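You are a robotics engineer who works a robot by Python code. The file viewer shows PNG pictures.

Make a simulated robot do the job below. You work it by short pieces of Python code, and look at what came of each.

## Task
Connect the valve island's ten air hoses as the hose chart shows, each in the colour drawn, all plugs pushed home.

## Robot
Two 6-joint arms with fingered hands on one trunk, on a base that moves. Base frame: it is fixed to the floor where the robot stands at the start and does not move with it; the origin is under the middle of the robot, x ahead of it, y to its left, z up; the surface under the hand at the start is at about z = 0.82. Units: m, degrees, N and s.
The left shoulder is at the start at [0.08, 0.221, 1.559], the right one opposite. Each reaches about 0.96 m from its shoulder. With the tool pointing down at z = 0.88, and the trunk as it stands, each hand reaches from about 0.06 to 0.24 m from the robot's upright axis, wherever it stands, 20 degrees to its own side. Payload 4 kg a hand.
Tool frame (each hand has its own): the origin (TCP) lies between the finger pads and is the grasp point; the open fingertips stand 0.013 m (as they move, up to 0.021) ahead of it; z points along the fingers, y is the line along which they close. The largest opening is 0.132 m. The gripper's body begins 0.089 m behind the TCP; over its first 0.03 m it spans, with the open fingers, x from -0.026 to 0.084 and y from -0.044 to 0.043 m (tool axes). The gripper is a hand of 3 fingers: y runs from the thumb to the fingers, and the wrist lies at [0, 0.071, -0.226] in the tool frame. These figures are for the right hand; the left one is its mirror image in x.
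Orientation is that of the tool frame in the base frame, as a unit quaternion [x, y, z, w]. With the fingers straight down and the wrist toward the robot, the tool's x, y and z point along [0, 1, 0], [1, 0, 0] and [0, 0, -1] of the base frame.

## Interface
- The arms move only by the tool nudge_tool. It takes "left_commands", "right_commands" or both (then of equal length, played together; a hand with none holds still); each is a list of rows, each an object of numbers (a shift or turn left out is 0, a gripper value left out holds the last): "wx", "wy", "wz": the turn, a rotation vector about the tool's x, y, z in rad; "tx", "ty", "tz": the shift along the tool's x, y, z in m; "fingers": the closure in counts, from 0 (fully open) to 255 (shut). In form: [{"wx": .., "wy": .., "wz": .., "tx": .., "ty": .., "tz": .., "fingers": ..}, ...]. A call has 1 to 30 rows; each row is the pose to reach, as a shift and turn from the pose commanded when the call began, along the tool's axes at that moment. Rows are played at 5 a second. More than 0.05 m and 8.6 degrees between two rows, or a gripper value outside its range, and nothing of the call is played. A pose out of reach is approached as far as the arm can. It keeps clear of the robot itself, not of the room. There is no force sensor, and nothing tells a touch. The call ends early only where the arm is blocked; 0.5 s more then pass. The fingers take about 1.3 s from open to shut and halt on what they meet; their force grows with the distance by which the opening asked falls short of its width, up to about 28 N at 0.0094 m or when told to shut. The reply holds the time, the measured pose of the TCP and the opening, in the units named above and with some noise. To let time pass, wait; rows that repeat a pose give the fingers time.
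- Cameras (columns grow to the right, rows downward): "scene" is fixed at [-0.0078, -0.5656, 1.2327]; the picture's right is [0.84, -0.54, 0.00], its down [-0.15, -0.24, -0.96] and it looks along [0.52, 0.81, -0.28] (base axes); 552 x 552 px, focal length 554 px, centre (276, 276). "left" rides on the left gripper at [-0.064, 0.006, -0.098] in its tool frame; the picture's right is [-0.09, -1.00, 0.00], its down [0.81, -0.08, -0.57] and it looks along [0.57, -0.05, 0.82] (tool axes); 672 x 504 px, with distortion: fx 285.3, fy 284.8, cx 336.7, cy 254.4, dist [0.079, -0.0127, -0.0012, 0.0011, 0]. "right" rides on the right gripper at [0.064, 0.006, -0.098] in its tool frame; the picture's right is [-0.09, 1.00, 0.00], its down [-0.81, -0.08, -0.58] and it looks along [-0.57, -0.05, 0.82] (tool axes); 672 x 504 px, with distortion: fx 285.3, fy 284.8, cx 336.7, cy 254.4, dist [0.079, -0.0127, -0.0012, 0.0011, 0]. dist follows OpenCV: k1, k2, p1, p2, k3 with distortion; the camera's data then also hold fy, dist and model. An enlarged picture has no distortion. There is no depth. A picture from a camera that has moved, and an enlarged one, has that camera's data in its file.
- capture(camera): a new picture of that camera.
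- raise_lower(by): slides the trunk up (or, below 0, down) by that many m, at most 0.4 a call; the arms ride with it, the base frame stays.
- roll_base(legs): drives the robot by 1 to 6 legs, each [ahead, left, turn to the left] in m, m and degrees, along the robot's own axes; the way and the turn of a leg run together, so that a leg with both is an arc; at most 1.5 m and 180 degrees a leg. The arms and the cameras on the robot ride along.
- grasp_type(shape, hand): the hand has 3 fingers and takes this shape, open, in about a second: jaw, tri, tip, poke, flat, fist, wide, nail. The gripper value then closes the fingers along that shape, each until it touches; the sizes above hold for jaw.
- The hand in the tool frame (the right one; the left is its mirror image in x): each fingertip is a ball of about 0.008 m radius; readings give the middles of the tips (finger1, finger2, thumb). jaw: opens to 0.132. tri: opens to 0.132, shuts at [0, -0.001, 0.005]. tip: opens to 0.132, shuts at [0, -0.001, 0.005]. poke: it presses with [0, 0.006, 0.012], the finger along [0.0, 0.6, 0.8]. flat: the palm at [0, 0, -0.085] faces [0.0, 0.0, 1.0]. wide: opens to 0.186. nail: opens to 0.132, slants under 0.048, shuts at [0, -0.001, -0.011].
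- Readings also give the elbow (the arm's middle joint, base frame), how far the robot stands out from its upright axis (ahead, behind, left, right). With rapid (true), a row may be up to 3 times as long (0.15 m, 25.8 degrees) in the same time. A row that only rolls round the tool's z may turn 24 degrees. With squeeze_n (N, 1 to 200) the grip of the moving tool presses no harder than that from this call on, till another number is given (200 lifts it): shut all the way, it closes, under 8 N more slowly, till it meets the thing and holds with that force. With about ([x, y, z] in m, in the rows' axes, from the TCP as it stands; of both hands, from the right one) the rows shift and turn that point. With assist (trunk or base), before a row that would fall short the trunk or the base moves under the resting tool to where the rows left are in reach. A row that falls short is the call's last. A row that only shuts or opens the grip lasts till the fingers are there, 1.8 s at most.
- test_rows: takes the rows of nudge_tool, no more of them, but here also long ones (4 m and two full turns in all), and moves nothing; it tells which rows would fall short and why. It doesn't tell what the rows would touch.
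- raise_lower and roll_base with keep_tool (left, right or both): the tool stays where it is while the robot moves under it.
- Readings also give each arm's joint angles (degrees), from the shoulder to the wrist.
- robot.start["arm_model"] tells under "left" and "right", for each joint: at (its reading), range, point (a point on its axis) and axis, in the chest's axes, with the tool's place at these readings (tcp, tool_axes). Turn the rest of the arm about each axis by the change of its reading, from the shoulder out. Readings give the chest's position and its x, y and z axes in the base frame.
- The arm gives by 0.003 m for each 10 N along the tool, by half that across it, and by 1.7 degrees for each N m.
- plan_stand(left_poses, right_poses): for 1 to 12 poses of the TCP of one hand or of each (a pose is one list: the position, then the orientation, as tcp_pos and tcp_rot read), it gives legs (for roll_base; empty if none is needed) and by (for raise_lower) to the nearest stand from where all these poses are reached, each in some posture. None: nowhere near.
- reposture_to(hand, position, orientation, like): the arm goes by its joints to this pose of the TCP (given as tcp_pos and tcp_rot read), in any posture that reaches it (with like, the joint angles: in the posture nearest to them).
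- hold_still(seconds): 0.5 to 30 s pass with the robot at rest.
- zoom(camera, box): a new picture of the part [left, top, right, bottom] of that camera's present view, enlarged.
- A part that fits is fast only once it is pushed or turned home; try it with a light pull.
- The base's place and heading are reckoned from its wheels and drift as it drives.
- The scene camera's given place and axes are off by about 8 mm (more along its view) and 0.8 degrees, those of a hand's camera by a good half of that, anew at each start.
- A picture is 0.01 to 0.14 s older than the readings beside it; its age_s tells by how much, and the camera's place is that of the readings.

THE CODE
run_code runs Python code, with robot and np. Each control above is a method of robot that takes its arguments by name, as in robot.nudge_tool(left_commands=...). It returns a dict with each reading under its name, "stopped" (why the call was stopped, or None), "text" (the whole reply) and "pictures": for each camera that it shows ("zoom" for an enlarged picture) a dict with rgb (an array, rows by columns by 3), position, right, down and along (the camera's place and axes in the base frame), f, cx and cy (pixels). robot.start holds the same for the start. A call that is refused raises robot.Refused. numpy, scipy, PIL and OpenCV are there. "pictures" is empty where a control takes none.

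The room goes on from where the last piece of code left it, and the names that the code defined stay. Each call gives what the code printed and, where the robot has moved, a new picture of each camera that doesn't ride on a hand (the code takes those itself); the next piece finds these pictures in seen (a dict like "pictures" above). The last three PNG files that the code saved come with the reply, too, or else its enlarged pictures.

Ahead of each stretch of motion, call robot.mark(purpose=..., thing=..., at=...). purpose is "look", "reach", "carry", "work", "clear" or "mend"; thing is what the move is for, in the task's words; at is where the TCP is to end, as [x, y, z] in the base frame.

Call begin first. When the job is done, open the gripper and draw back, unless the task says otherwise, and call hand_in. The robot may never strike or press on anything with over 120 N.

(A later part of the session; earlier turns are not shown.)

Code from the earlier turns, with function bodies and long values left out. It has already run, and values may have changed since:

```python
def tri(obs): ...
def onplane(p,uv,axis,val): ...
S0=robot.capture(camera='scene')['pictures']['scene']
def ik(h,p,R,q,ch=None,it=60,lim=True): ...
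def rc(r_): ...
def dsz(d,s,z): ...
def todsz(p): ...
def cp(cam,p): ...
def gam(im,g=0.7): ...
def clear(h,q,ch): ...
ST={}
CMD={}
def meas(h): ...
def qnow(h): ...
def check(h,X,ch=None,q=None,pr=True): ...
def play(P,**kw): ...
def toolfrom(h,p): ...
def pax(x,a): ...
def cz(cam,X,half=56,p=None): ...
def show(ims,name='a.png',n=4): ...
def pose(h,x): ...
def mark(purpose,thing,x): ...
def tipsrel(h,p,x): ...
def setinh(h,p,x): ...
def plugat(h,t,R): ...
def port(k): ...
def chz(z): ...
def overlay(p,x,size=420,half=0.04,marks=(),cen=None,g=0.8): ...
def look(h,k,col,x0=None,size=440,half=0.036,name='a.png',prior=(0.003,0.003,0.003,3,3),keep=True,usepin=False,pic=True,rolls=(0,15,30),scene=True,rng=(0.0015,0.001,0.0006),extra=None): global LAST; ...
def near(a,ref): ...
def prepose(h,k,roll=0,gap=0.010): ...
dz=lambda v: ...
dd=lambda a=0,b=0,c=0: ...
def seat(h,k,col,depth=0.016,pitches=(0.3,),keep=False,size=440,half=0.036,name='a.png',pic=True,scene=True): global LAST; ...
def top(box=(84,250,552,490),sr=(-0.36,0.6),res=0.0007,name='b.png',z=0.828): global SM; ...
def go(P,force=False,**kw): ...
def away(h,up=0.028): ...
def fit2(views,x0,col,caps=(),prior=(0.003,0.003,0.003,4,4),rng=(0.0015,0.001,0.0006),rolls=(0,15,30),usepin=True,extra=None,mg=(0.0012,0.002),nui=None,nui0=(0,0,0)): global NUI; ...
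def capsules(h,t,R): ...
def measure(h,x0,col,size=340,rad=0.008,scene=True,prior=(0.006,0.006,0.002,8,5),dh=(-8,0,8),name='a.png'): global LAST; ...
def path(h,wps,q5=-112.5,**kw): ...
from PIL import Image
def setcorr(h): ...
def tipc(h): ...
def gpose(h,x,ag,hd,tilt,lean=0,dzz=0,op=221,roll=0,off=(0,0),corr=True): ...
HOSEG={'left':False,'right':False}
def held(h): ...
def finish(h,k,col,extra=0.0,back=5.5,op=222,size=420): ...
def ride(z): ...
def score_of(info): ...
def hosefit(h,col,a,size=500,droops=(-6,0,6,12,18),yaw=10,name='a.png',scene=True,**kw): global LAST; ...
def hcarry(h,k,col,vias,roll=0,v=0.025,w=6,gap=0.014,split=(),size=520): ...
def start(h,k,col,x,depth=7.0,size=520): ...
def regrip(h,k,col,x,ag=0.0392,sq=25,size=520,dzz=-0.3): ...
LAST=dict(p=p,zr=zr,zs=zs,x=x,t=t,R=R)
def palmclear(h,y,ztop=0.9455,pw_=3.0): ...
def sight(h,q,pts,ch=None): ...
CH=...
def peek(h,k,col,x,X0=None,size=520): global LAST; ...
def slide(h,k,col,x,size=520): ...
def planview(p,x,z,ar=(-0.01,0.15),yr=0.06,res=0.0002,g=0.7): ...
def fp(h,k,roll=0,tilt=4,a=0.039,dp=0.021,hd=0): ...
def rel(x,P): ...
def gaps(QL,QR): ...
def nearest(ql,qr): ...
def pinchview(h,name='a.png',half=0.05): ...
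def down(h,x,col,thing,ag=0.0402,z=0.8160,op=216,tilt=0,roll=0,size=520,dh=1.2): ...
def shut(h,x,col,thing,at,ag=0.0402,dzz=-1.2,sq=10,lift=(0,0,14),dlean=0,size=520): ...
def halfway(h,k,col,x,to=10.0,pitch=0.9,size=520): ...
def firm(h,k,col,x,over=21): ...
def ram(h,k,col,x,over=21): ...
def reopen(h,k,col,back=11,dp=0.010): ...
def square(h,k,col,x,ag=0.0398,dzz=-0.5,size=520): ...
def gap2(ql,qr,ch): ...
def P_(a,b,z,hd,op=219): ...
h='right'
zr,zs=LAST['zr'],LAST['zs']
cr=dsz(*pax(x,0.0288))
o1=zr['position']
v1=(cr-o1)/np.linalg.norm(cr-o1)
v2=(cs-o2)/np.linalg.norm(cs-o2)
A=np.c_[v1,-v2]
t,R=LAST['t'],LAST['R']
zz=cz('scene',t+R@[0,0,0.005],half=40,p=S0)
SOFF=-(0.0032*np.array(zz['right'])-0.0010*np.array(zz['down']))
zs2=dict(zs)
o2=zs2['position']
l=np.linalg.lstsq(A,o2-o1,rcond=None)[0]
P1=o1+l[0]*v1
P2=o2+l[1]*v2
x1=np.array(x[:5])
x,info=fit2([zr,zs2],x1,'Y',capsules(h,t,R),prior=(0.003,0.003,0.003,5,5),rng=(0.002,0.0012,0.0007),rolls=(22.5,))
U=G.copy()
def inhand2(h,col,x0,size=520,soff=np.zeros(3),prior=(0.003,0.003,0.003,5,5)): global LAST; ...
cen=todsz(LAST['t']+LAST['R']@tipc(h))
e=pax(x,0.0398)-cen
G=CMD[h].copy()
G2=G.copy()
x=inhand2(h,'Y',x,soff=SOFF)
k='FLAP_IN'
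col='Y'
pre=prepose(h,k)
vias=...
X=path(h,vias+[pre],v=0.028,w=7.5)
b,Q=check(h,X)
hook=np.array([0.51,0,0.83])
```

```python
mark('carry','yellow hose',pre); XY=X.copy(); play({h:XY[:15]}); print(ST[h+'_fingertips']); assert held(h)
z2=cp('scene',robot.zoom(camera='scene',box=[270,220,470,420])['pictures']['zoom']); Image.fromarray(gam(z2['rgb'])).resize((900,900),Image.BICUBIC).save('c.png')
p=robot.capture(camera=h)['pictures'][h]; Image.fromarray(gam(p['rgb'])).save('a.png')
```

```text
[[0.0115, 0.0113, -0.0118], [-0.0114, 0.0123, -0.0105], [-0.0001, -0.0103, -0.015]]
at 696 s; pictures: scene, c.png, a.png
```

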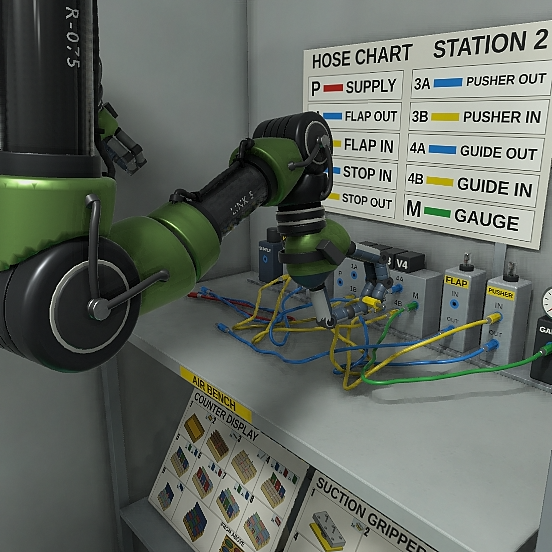

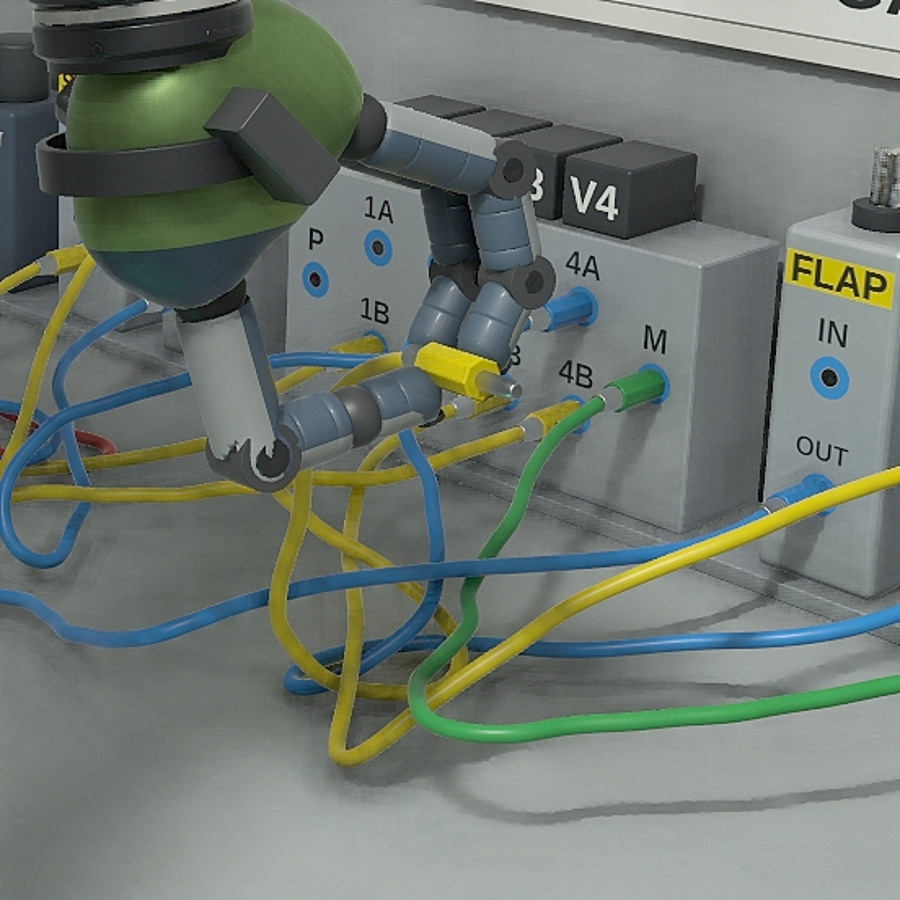

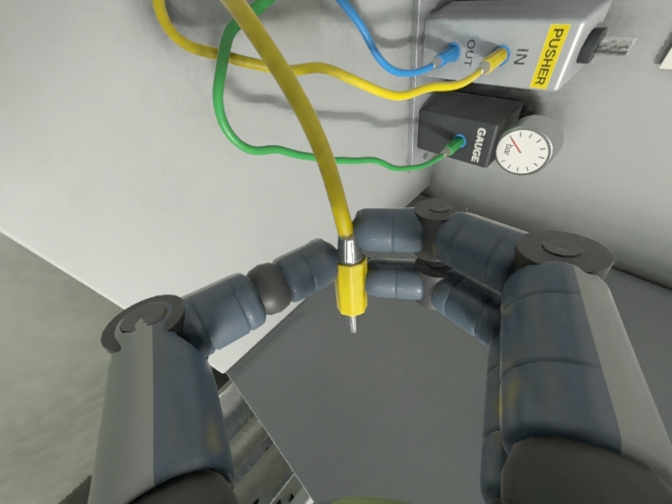

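```python
play({h:XY[15:]}); print(ST[h+'_fingertips']); assert held(h)
x=look(h,k,col,usepin=True,keep=True,prior=(0.003,0.003,0.003,3,3),rolls=(22,7,37),size=520,rng=(0.0025,0.0015,0.001,0.0006)); top(name='b.png')
```

```text
[[0.0115, 0.0113, -0.0118], [-0.0114, 0.0123, -0.0105], [-0.0001, -0.0103, -0.015]]
ring 80 [-0.5 -1.1 -0.7] rp22/22 rb43/48 rf15/16 rh0/9 sb25/28 sf9/11 sh4/11 sd [0.2 0.1 0.2 0.3 0.3] 
 tip-port [-10.6   1.    1.3] hd,pitch,roll [-0.6  0.4 46.4] | vs model [-1.1  0.7  1.7 -0.4  0. ] | tool-cmd [0.4 0.4 0. ] [-0.19 -0.04 -0.19] lean -2.2
at 701 s; pictures: scene, a.png, b.png
```

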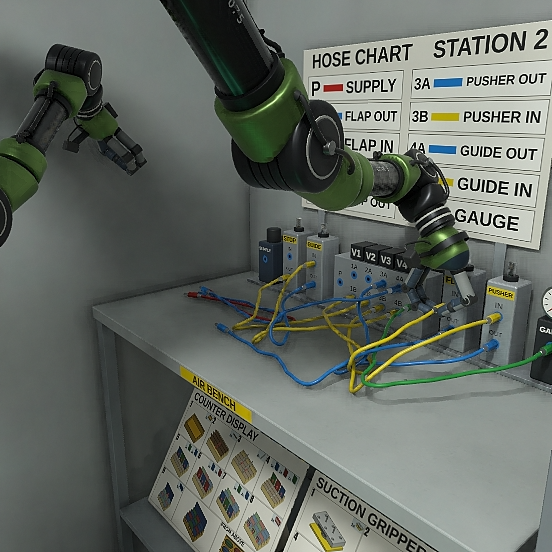

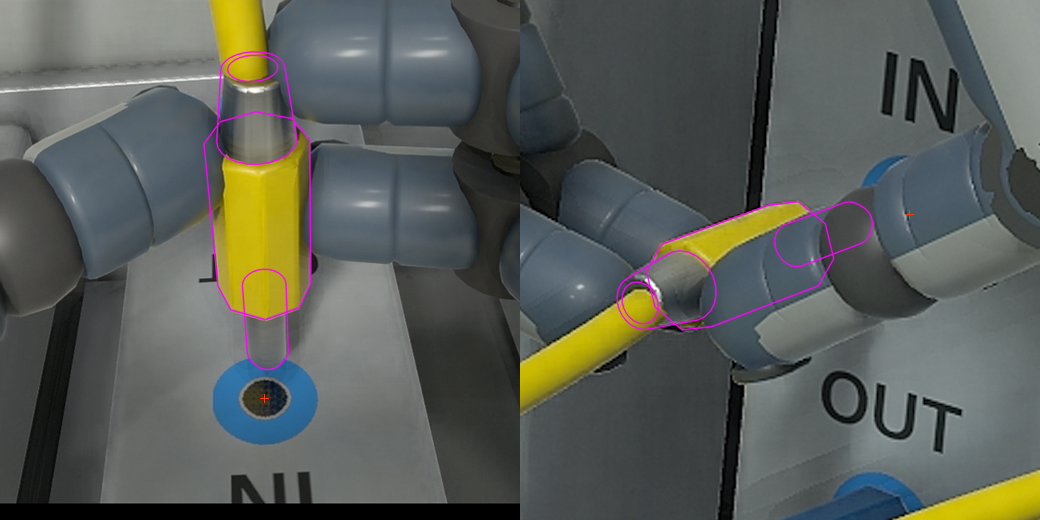

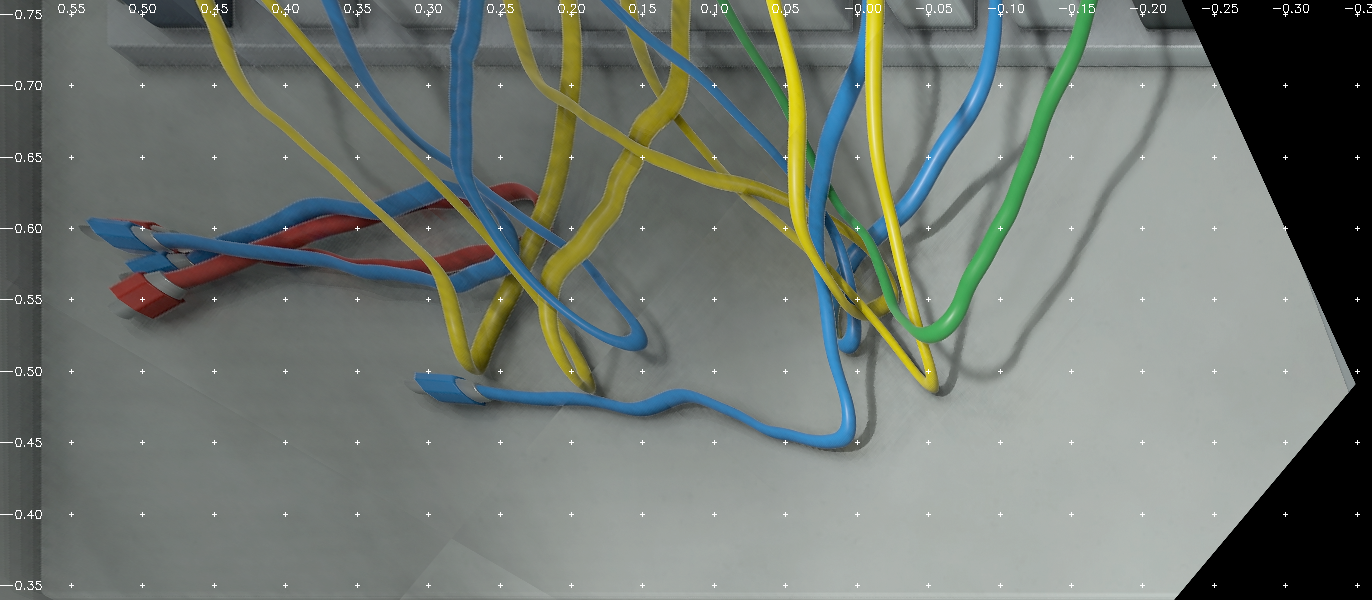

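```python
x=halfway(h,k,col,x,pitch=0.5)
```

```text
[  0.694  -0.063   0.899   2.527   1.462   0.    255.      0.   ]
right 6 rows; unreachable [] margin 25@0 clear 0.028@5 q end [-12.  43.  36. -40. -87. -75.] max dq 2.0
[[0.0115, 0.0113, -0.0118], [-0.0114, 0.0123, -0.0105], [-0.0001, -0.0103, -0.015]]
ring 69 [-0.4 -1.  -0.5] rb39/47 rf14/16 rh1/9 sb24/27 sf8/12 sh6/11 sd [0.2 0.2 0.2 0.3 0.3] 
 DEPTH 5.8 [ 0.2 -0.1] hd,pitch [ 0.3 -0.2] | tool-cmd [-3.8  0.4  0.7] [-0.18 -0.29 -0.15] lean -1.7
at 702 s; pictures: scene, a.png
```

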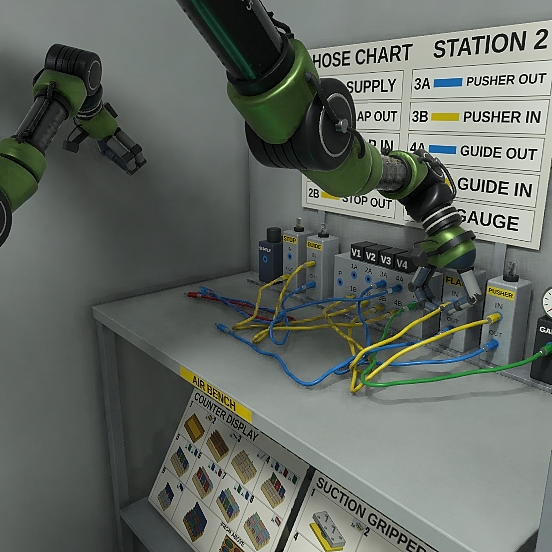

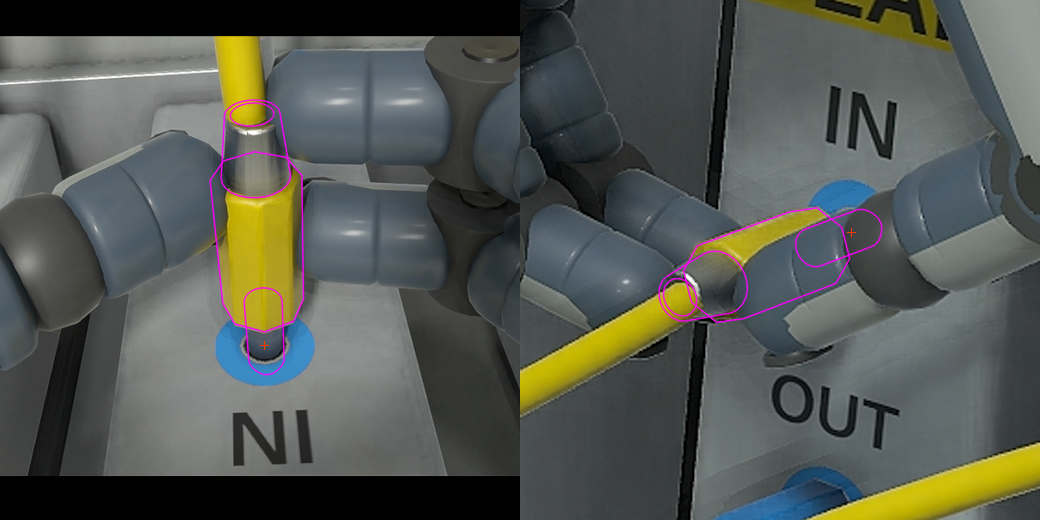

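```python
c=CMD[h].copy(); X=np.array([c+dd(a_,0,z_) for a_,z_ in ((1.5,0.7),(4,0.9),(6.5,1.0),(9,1.0))]); X[:,4]+=0.3
go({h:X},squeeze_n=28); print(ST[h+'_fingertips']); x=seat(h,k,col,0.014,pitches=(0.3,-1.5),size=500,keep=True)
```

```text
right 4 rows; unreachable [] margin 18@3 clear 0.020@3 q end [-12.  48.  28. -40. -84. -72.] max dq 2.0
[[0.0115, 0.0113, -0.0118], [-0.0118, 0.0134, -0.0113], [-0.0001, -0.0103, -0.015]]
ring 61 [-0.6 -0.4 -0.7] rb40/46 rf16/16 rh0/9 sb28/30 sf8/13 sh5/11 sd [0.2 0.2 0.2 0.3 0.3] 
 DEPTH 11.9 [ 0.2 -0.4] hd,pitch [ 0.3 -0.1] | tool-cmd [-5.6  0.2 -1.3] [-0.22 -0.28 -0.34] lean -0.8
at 703 s; pictures: scene, a.png
```

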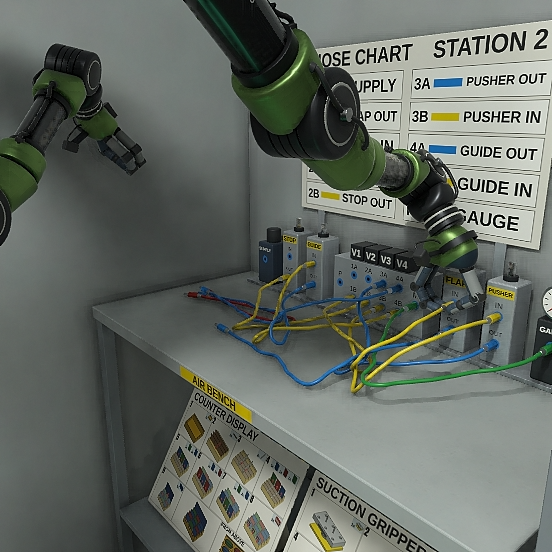

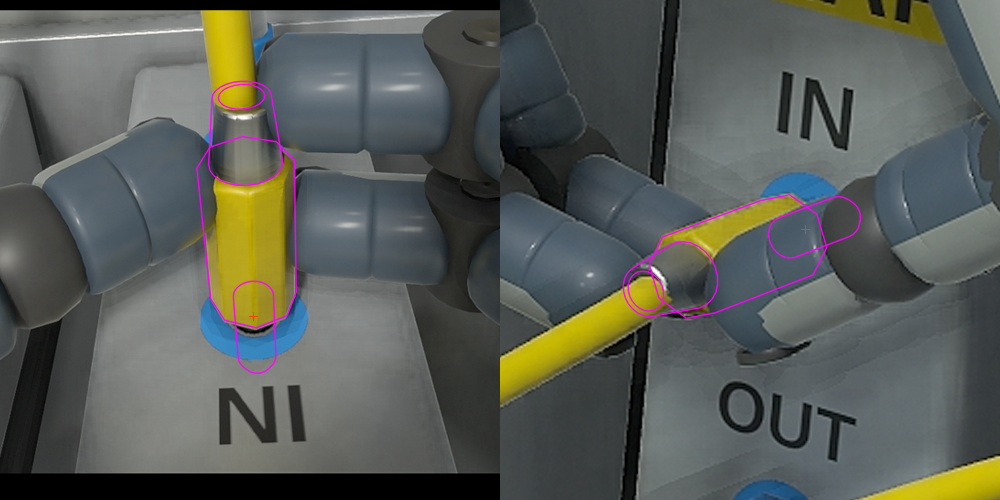

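```python
c=CMD[h].copy(); go({h:np.array([c+dd(2,0,-0.2),c+dd(4,0,-0.3)])}); print(ST[h+'_fingertips']); x=seat(h,k,col,0.015,pitches=(0.3,-1.5),size=500,keep=True)
```

```text
right 2 rows; unreachable [] margin 13@1 clear 0.016@1 q end [-12.  50.  23. -40. -82. -71.] max dq 3.0
[[0.0118, 0.0109, -0.0108], [-0.0118, 0.0134, -0.0113], [-0.0001, -0.0103, -0.015]]
ring 61 [-1.4 -0.2 -1.5] rb39/47 rf14/16 rh1/9 sb29/30 sf9/14 sh6/11 sd [0.2 0.2 0.2 0.4 0.3] 
 DEPTH 16.2 [ 0.3 -0.4] hd,pitch [0.6 0.2] | tool-cmd [-5.2  0.1 -1.4] [-0.24 -0.14 -0.25] lean -0.5
at 704 s; pictures: scene, a.png
```

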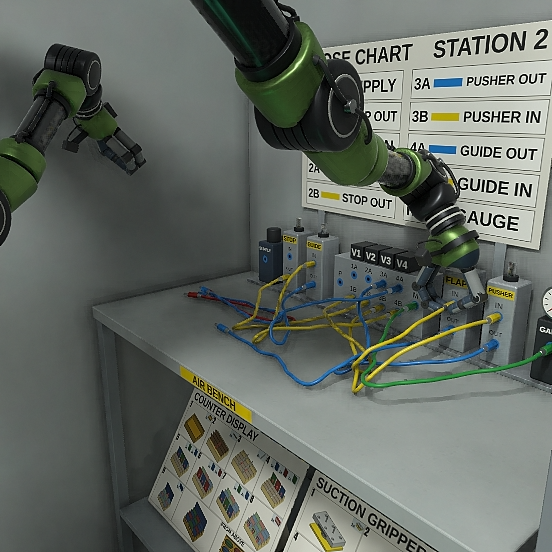

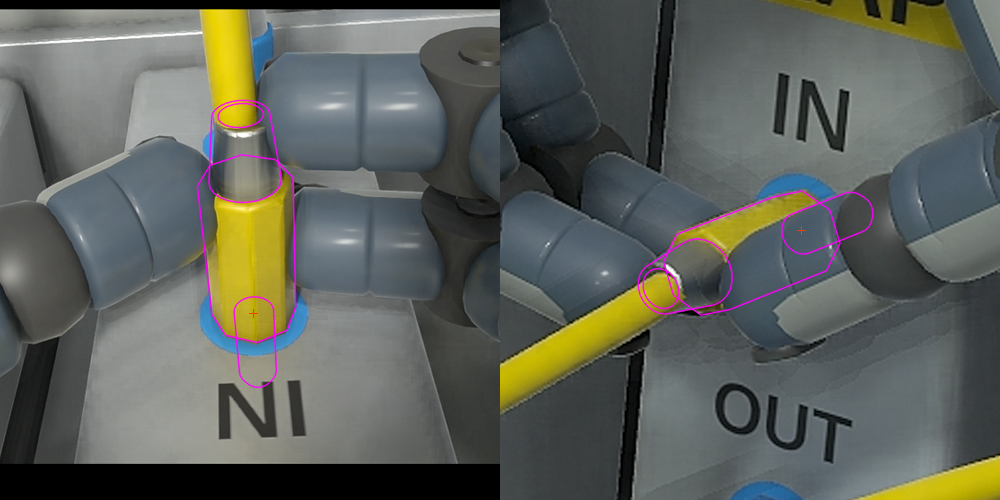

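```python
x=finish(h,k,col,extra=0,back=7.0); top(name='b.png')
z2=cp('scene',robot.zoom(camera='scene',box=[170,255,290,375])['pictures']['zoom']); Image.fromarray(gam(z2['rgb'],0.7)).resize((1000,1000),Image.BICUBIC).save('c.png')
```

```text
ring 62 [-0.4 -0.7 -0.4] rb40/45 rf13/16 rh1/9 sb26/28 sf8/12 sh6/11 sd [0.2 0.2 0.2 0.3 0.3] 
 DEPTH 16.3 [ 0.3 -0.6] hd,pitch [ 0.7 -0.9] | tool-cmd [0.7 0.1 0. ] [-0.17 -0.   -0.24] lean -3.4
after pull 16.3
ring 60 [-0.7 -0.4 -0.8] rb57/74 rf19/22 rh2/10 sb43/49 sf14/26 sh11/11 sd [0.1 0.2 0.2 0.3 0.3] 
 DEPTH 16.2 [ 0.  -0.7] hd,pitch [-0.  -1.4] | tool-cmd [-0.3  0.3  0.7] [-0.27  0.01 -0.22] lean -2.6
at 706 s; pictures: scene, a.png, b.png, c.png
```

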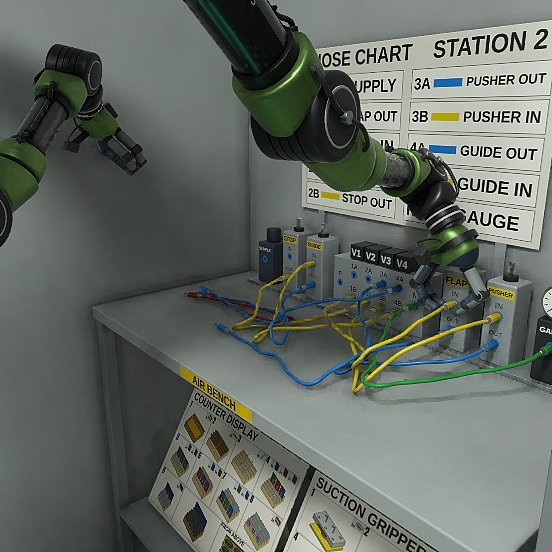

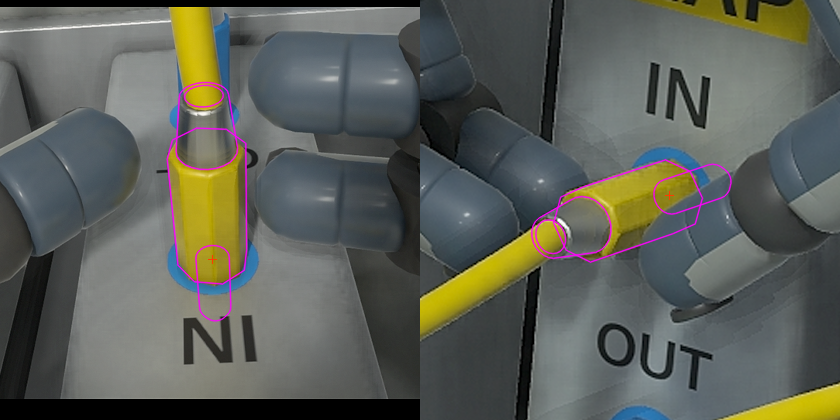

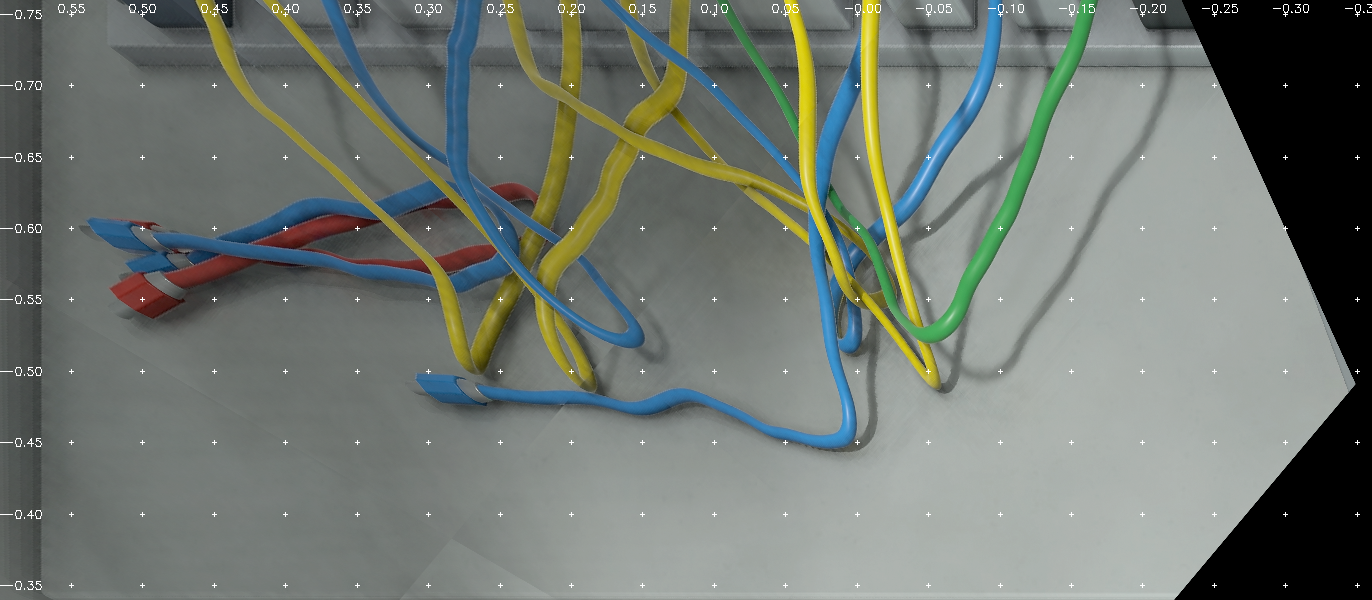

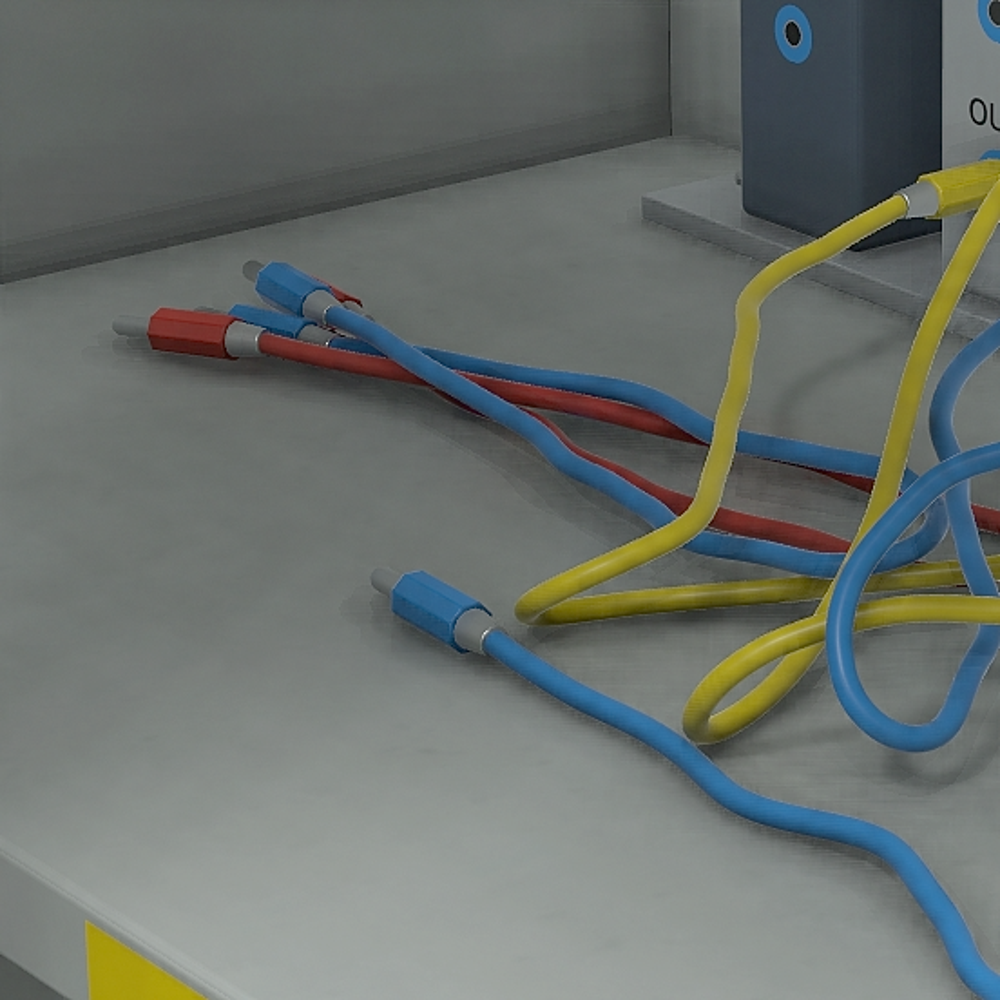

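```python
pl=robot.capture(camera='left')['pictures']['left']; Image.fromarray(gam(pl['rgb'])).save('b.png')
zl=cz('left',dsz(0.585,0.44,0.83),half=100,p=pl); Image.fromarray(gam(zl['rgb'],0.7)).resize((1008,756),Image.BICUBIC).save('a.png')
zs=cz('scene',dsz(0.58,0.48,0.83),half=46,p=S0); Image.fromarray(gam(zs['rgb'],0.7)).resize((1104,1104),Image.BICUBIC).save('c.png')
```

```text
at 706 s; pictures: b.png, a.png, c.png
```

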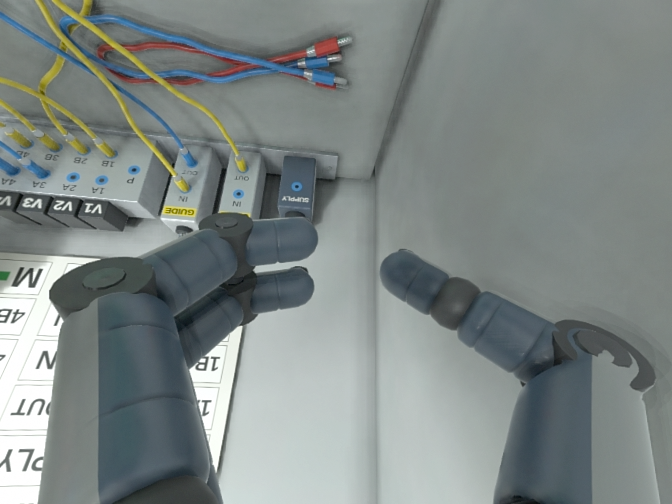

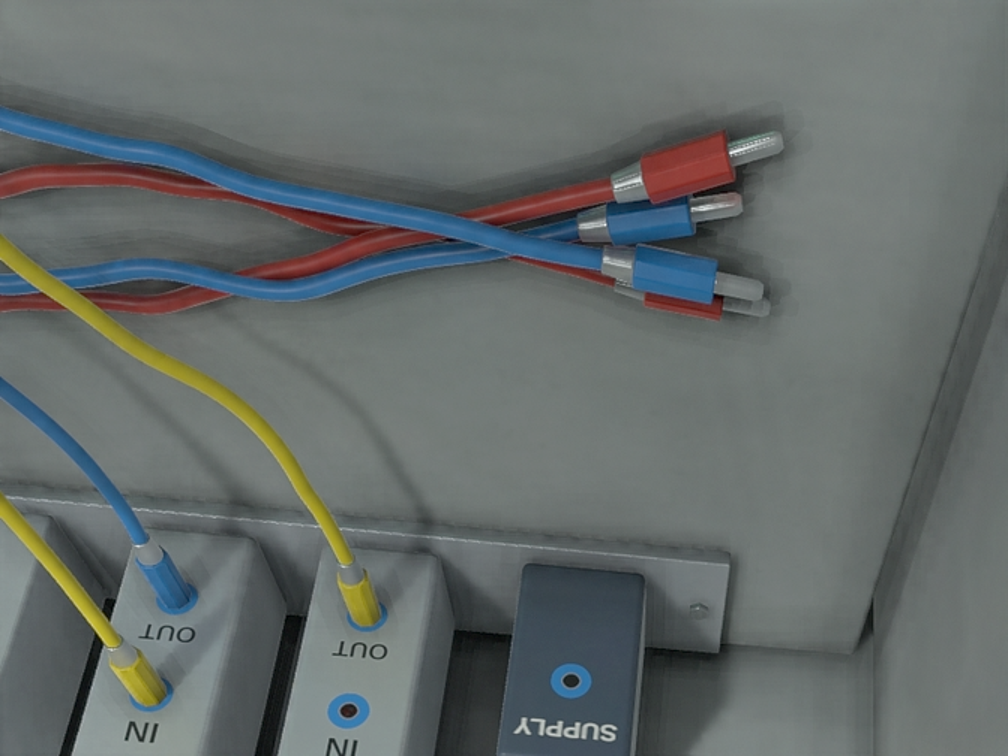

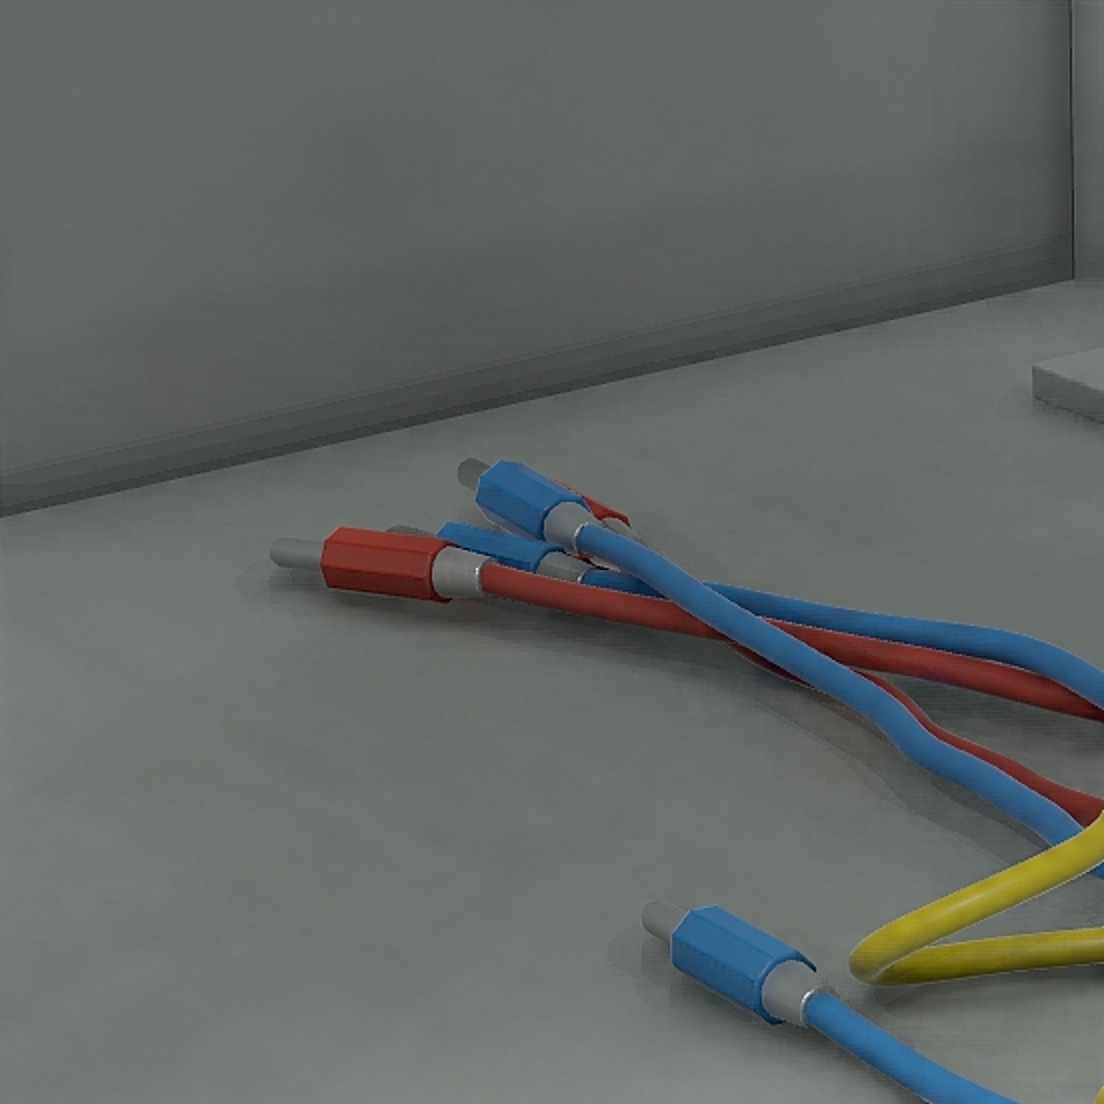

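```python
kl=1008/zl['rgb'].shape[1]; ks=2.0
def T2(a_,b_):
    X_,e=tri([(zl,np.array(a_)/kl),(zs,np.array(b_)/ks)]); return todsz(X_),np.round(np.array(e)*1000,1)
def plug2(tl,ts,fl,fs):
    T,e1=T2(tl,ts); F,e2=T2(fl,fs); v=T-F
    x=np.r_[T,np.degrees(np.arctan2(v[1],v[0])),np.degrees(np.arcsin(v[2]/np.linalg.norm(v)))]; print(x.round(4),'len',round(np.linalg.norm(v)*1000,1),e1,e2); return x
xBt=plug2((763,291),(462,468),(604,259),(588,541))
xRf=plug2((782,142),(271,552),(613,188),(487,579))
xBl=plug2((742,204),(388,535),(579,227),(588,579))
print(todsz(onplane(zl,np.array([768,307])/kl,2,0.827)).round(4),todsz(onplane(zl,np.array([615,286])/kl,2,0.827)).round(4))
h='left'
for roll in (0,-10,-20):
    G=gpose(h,xBt,0.040,xBt[3]-1.2,xBt[4]+3,roll=roll,op=214); H=G+dz(36); print('roll',roll,G.round(3))
    for zt in (1.47,1.50,1.53,1.56,1.59,1.62):
        o=[]
        for y in (G,H):
            q,e=ik(h,*pose(h,y),[10,20,70,-40,-100,-20],chz(zt),lim=False); o.append('%s e%.4f c%.3f'%(q.round(0),e,clear(h,q,chz(zt))))
        print(zt,o)
```

```text
[ 0.5882  0.5246  0.8344 85.1961  1.3344] len 51.7 [1. 1.] [1.1 1.1]
[  0.5453   0.5253   0.8262 109.5899  -3.47  ] len 52.5 [1.7 1.7] [1.3 1.3]
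[  0.565    0.5152   0.8277 104.3843  -1.0742] len 52.0 [1. 1.] [0.8 0.8]
[0.6012 0.5271 0.827 ] [0.5996 0.4755 0.827 ]
roll 0 [  0.586   0.488   0.822  83.996   4.334   0.    214.      0.   ]
1.47 ['[  14.   42.   24.  -17. -103.  -17.] e0.0000 c0.068', '[  14.   36.   42.  -18. -115.  -21.] e0.0000 c0.068']
1.5 ['[  15.   38.   30.  -16. -104.  -17.] e0.0140 c0.077', '[  14.   40.   29.  -17. -106.  -18.] e0.0000 c0.068']
1.53 ['[  15.   36.   30.  -16. -102.  -17.] e0.0326 c0.081', '[  14.   42.   21.  -16. -100.  -16.] e0.0137 c0.075']
1.56 ['[  15.   34.   30.  -15. -101.  -16.] e0.0520 c0.084', '[  15.   36.   30.  -16. -103.  -17.] e0.0289 c0.080']
1.59 ['[ 15.  32.  30. -15. -99. -16.] e0.0719 c0.088', '[  15.   34.   30.  -15. -101.  -16.] e0.0480 c0.084']
1.62 ['[ 15.  31.  30. -14. -97. -16.] e0.0925 c0.091', '[ 15.  33.  30. -15. -99. -16.] e0.0679 c0.087']
roll -10 [  0.588   0.487   0.822  83.996   4.334 -10.    214.      0.   ]
1.47 ['[  16.   29.   50.  -15. -105.  -21.] e0.0000 c0.070', '[  16.   27.   59.  -15. -112.  -23.] e0.0000 c0.070']
1.5 ['[ 16.  32.  39. -14. -98. -19.] e0.0000 c0.070', '[  16.   28.   51.  -15. -106.  -22.] e0.0000 c0.070']
1.53 ['[ 16.  41.  16. -14. -85. -16.] e0.0000 c0.070', '[ 16.  31.  42. -14. -99. -20.] e0.0000 c0.070']
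1.56 ['[ 16.  33.  30. -14. -90. -17.] e0.0197 c0.075', '[ 16.  37.  25. -14. -89. -17.] e0.0000 c0.070']
1.59 ['[ 16.  31.  30. -13. -88. -17.] e0.0403 c0.079', '[ 16.  33.  30. -14. -90. -17.] e0.0156 c0.075']
1.62 ['[ 16.  29.  30. -13. -86. -17.] e0.0615 c0.083', '[ 16.  31.  30. -13. -88. -17.] e0.0361 c0.078']
roll -20 [  0.59    0.487   0.823  83.996   4.334 -20.    214.      0.   ]
1.47 ['[  17.   21.   63.  -12. -100.  -23.] e0.0000 c0.066', '[  17.   20.   70.  -12. -107.  -25.] e0.0000 c0.066']
1.5 ['[ 17.  23.  55. -12. -94. -22.] e0.0000 c0.066', '[  17.   21.   64.  -12. -101.  -23.] e0.0000 c0.066']
1.53 ['[ 17.  26.  45. -12. -87. -20.] e0.0000 c0.066', '[ 17.  22.  56. -12. -96. -22.] e0.0000 c0.066']
1.56 ['[ 17.  31.  29. -12. -78. -18.] e0.0000 c0.066', '[ 17.  25.  47. -12. -89. -21.] e0.0000 c0.066']
1.59 ['[ 17.  46.  -6. -13. -58. -14.] e0.0135 c0.070', '[ 17.  30.  33. -12. -80. -19.] e0.0000 c0.066']
1.62 ['[ 17.  27.  31. -11. -75. -18.] e0.0352 c0.075', '[ 17.  47.  -7. -13. -58. -14.] e0.0089 c0.070']
at 706 s; pictures: none, as the robot has not moved
```

```python
pts=[port('SUP'),port('STOP_IN'),port('2A'),port('P'),[0.58,0.48,0.83],[0.5,0.35,0.83],[0.66,0.40,0.92]]
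for y in ([0.68,-0.061,0.93,2,3,0,222,0],[0.66,-0.08,0.97,0,0,0,222,0],[0.66,-0.14,0.98,0,0,0,222,0],[0.66,-0.2,0.98,0,0,0,222,0],[0.62,-0.25,0.95,0,0,0,222,0],[0.55,-0.3,0.92,0,0,0,222,0],[0.45,-0.3,0.90,0,0,0,222,0]):
    y=np.array(y,float); q,e=ik('right',*pose('right',y),qnow('right'),chz(1.46)); print(y[:3],q.round(0),round(e,4),sight('right',q,pts,chz(1.46)))
```

```text
[ 0.68  -0.061  0.93 ] [-13.  34.  59. -40. -98. -82.] 0.0 [np.float64(0.025), np.float64(0.022), np.float64(0.063), np.float64(0.067), np.float64(0.084), np.float64(0.105), np.float64(0.025)]
[ 0.66 -0.08  0.97] [ -11.   33.   69.  -41. -106.  -89.] 0.0 [np.float64(0.016), np.float64(0.012), np.float64(0.072), np.float64(0.058), np.float64(0.075), np.float64(0.096), np.float64(0.016)]
[ 0.66 -0.14  0.98] [  -5.   31.   73.  -41. -104.  -95.] 0.0 [np.float64(0.009), np.float64(0.001), np.float64(0.053), np.float64(0.041), np.float64(0.071), np.float64(0.09), np.float64(0.01)]
[ 0.66 -0.2   0.98] [   1.   31.   73.  -41. -101. -100.] 0.0 [np.float64(0.008), np.float64(-0.003), np.float64(0.038), np.float64(0.028), np.float64(0.073), np.float64(0.089), np.float64(0.012)]
[ 0.62 -0.25  0.95] [   6.   24.   79.  -40.  -96. -103.] 0.0 [np.float64(-0.03), np.float64(-0.039), np.float64(0.021), np.float64(0.004), np.float64(0.032), np.float64(0.047), np.float64(-0.027)]
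[ 0.55 -0.3   0.92] [  13.   14.   89.  -39.  -92. -108.] 0.0 [np.float64(-0.059), np.float64(-0.037), np.float64(0.005), np.float64(-0.002), np.float64(-0.031), np.float64(-0.014), np.float64(-0.069)]
[ 0.45 -0.3   0.9 ] [  17.   -1.  104.  -38.  -90. -111.] 0.0 [np.float64(-0.032), np.float64(-0.049), np.float64(-0.005), np.float64(-0.015), np.float64(-0.024), np.float64(-0.018), np.float64(-0.031)]
at 706 s; pictures: none, as the robot has not moved
```

```python
h='left'; g=pax(xBt,0.079); g[2]=0.835; print(g)
for roll in (0,-4,-8):
    G=gpose(h,np.r_[g,83,0],0,83,0,0,3,op=224,roll=roll); check(h,G[None],q=np.array([14,42,34,-17,-103,-17.]))
G=gpose(h,np.r_[g,83,0],0,83,0,0,3,op=214,roll=-4); hov=G+dz(34)
XL=path(h,[[0.50,0.48,1.02,35,0,-1,208,35],[0.56,0.455,0.92,72,0,-3,210,15],hov],v=0.035,w=7.5); b,QL=check(h,XL); print(XL[::2,[0,1,2,3,5,7]].round(3),XL[-1].round(3))
yr=away('right',0.028); yr[0]-=0.006; PR=np.array([0.662,-0.075,0.965,0,2,0,222,0])
XR=path('right',[yr,PR],v=0.025); b,QR=check('right',XR); print(gaps(QL,QR))
print('wall clearance',[round(clear('left',q,CH),3) for q in QL])
```

```text
[0.5815 0.4459 0.835 ]
left 1 rows; unreachable [] margin 6@0 clear 0.070@0 q end [  12.   38.   33.  -13. -109.  -19.] max dq 0
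left 1 rows; unreachable [] margin 5@0 clear 0.085@0 q end [  13.   33.   43.  -12. -110.  -20.] max dq 0
left 1 rows; unreachable [] margin 6@0 clear 0.088@0 q end [  13.   29.   50.  -11. -109.  -21.] max dq 0
left 14 rows; unreachable [] margin 2@12 clear 0.036@0 q end [  14.   21.   69.  -11. -113.  -22.] max dq 11.0
[[ 0.441  0.516  1.107  3.252 -0.065 35.   ]
 [ 0.469  0.498  1.067 17.702 -0.423 35.   ]
 [ 0.495  0.483  1.028 32.148 -0.894 35.   ]
 [ 0.518  0.471  0.992 46.333 -1.486 32.57 ]
 [ 0.539  0.463  0.96  59.385 -2.178 25.862]
 [ 0.563  0.454  0.914 73.436 -3.109 22.099]
 [ 0.581  0.448  0.868 81.863 -3.877 13.106]] [  0.584   0.448   0.86   83.      0.     -4.    214.     11.138]
right 5 rows; unreachable [] margin 12@4 clear 0.030@0 q end [ -12.   31.   68.  -41. -103.  -86.] max dq 12.0
[0.31 0.31 0.31 0.3  0.3  0.3  0.29 0.29 0.29 0.29 0.28 0.28 0.28 0.28]
wall clearance [np.float64(0.036), np.float64(0.045), np.float64(0.054), np.float64(0.063), np.float64(0.071), np.float64(0.078), np.float64(0.084), np.float64(0.09), np.float64(0.096), np.float64(0.102), np.float64(0.099), np.float64(0.096), np.float64(0.095), np.float64(0.095)]
at 706 s; pictures: none, as the robot has not moved
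```

```python
mark('reach','blue hose',G); go({'left':XL,'right':XR})
x=measure(h,xBt,'B',size=460,rad=0.005,dh=(-4,0,4),prior=(0.004,0.004,0.003,5,5)); setcorr(h)
pl=cp(h,LAST['p']); Image.fromarray(gam(pl['rgb'],0.7)).resize((1344,1008),Image.BICUBIC).save('b.png')
zs=cz('scene',dsz(0.582,0.45,0.835),half=46,p=S0); Image.fromarray(gam(zs['rgb'],0.7)).resize((1104,1104),Image.BICUBIC).save('c.png')
```

```text
left 14 rows; unreachable [] margin 2@12 clear 0.036@0 q end [  14.   21.   69.  -11. -113.  -22.] max dq 11.0
right 5 rows; unreachable [] margin 12@4 clear 0.030@0 q end [ -12.   31.   68.  -41. -103.  -86.] max dq 12.0
lp20/23 lb60/70 lf18/19 lh10/10 sp10/14 sb14/54 sf15/20 sh6/9 sd [0.6 0.9 0.3 0.2 0.3] shift [-0.8 -0.4 -0.8] 
 plug [ 0.587   0.5224  0.8341 84.5339  0.8957 22.5603] centre z 0.8337
corr [-0.1  3.  -1.1] meas-vis [-2.1  0.1 -0.5]
at 709 s; pictures: scene, a.png, b.png, c.png
```

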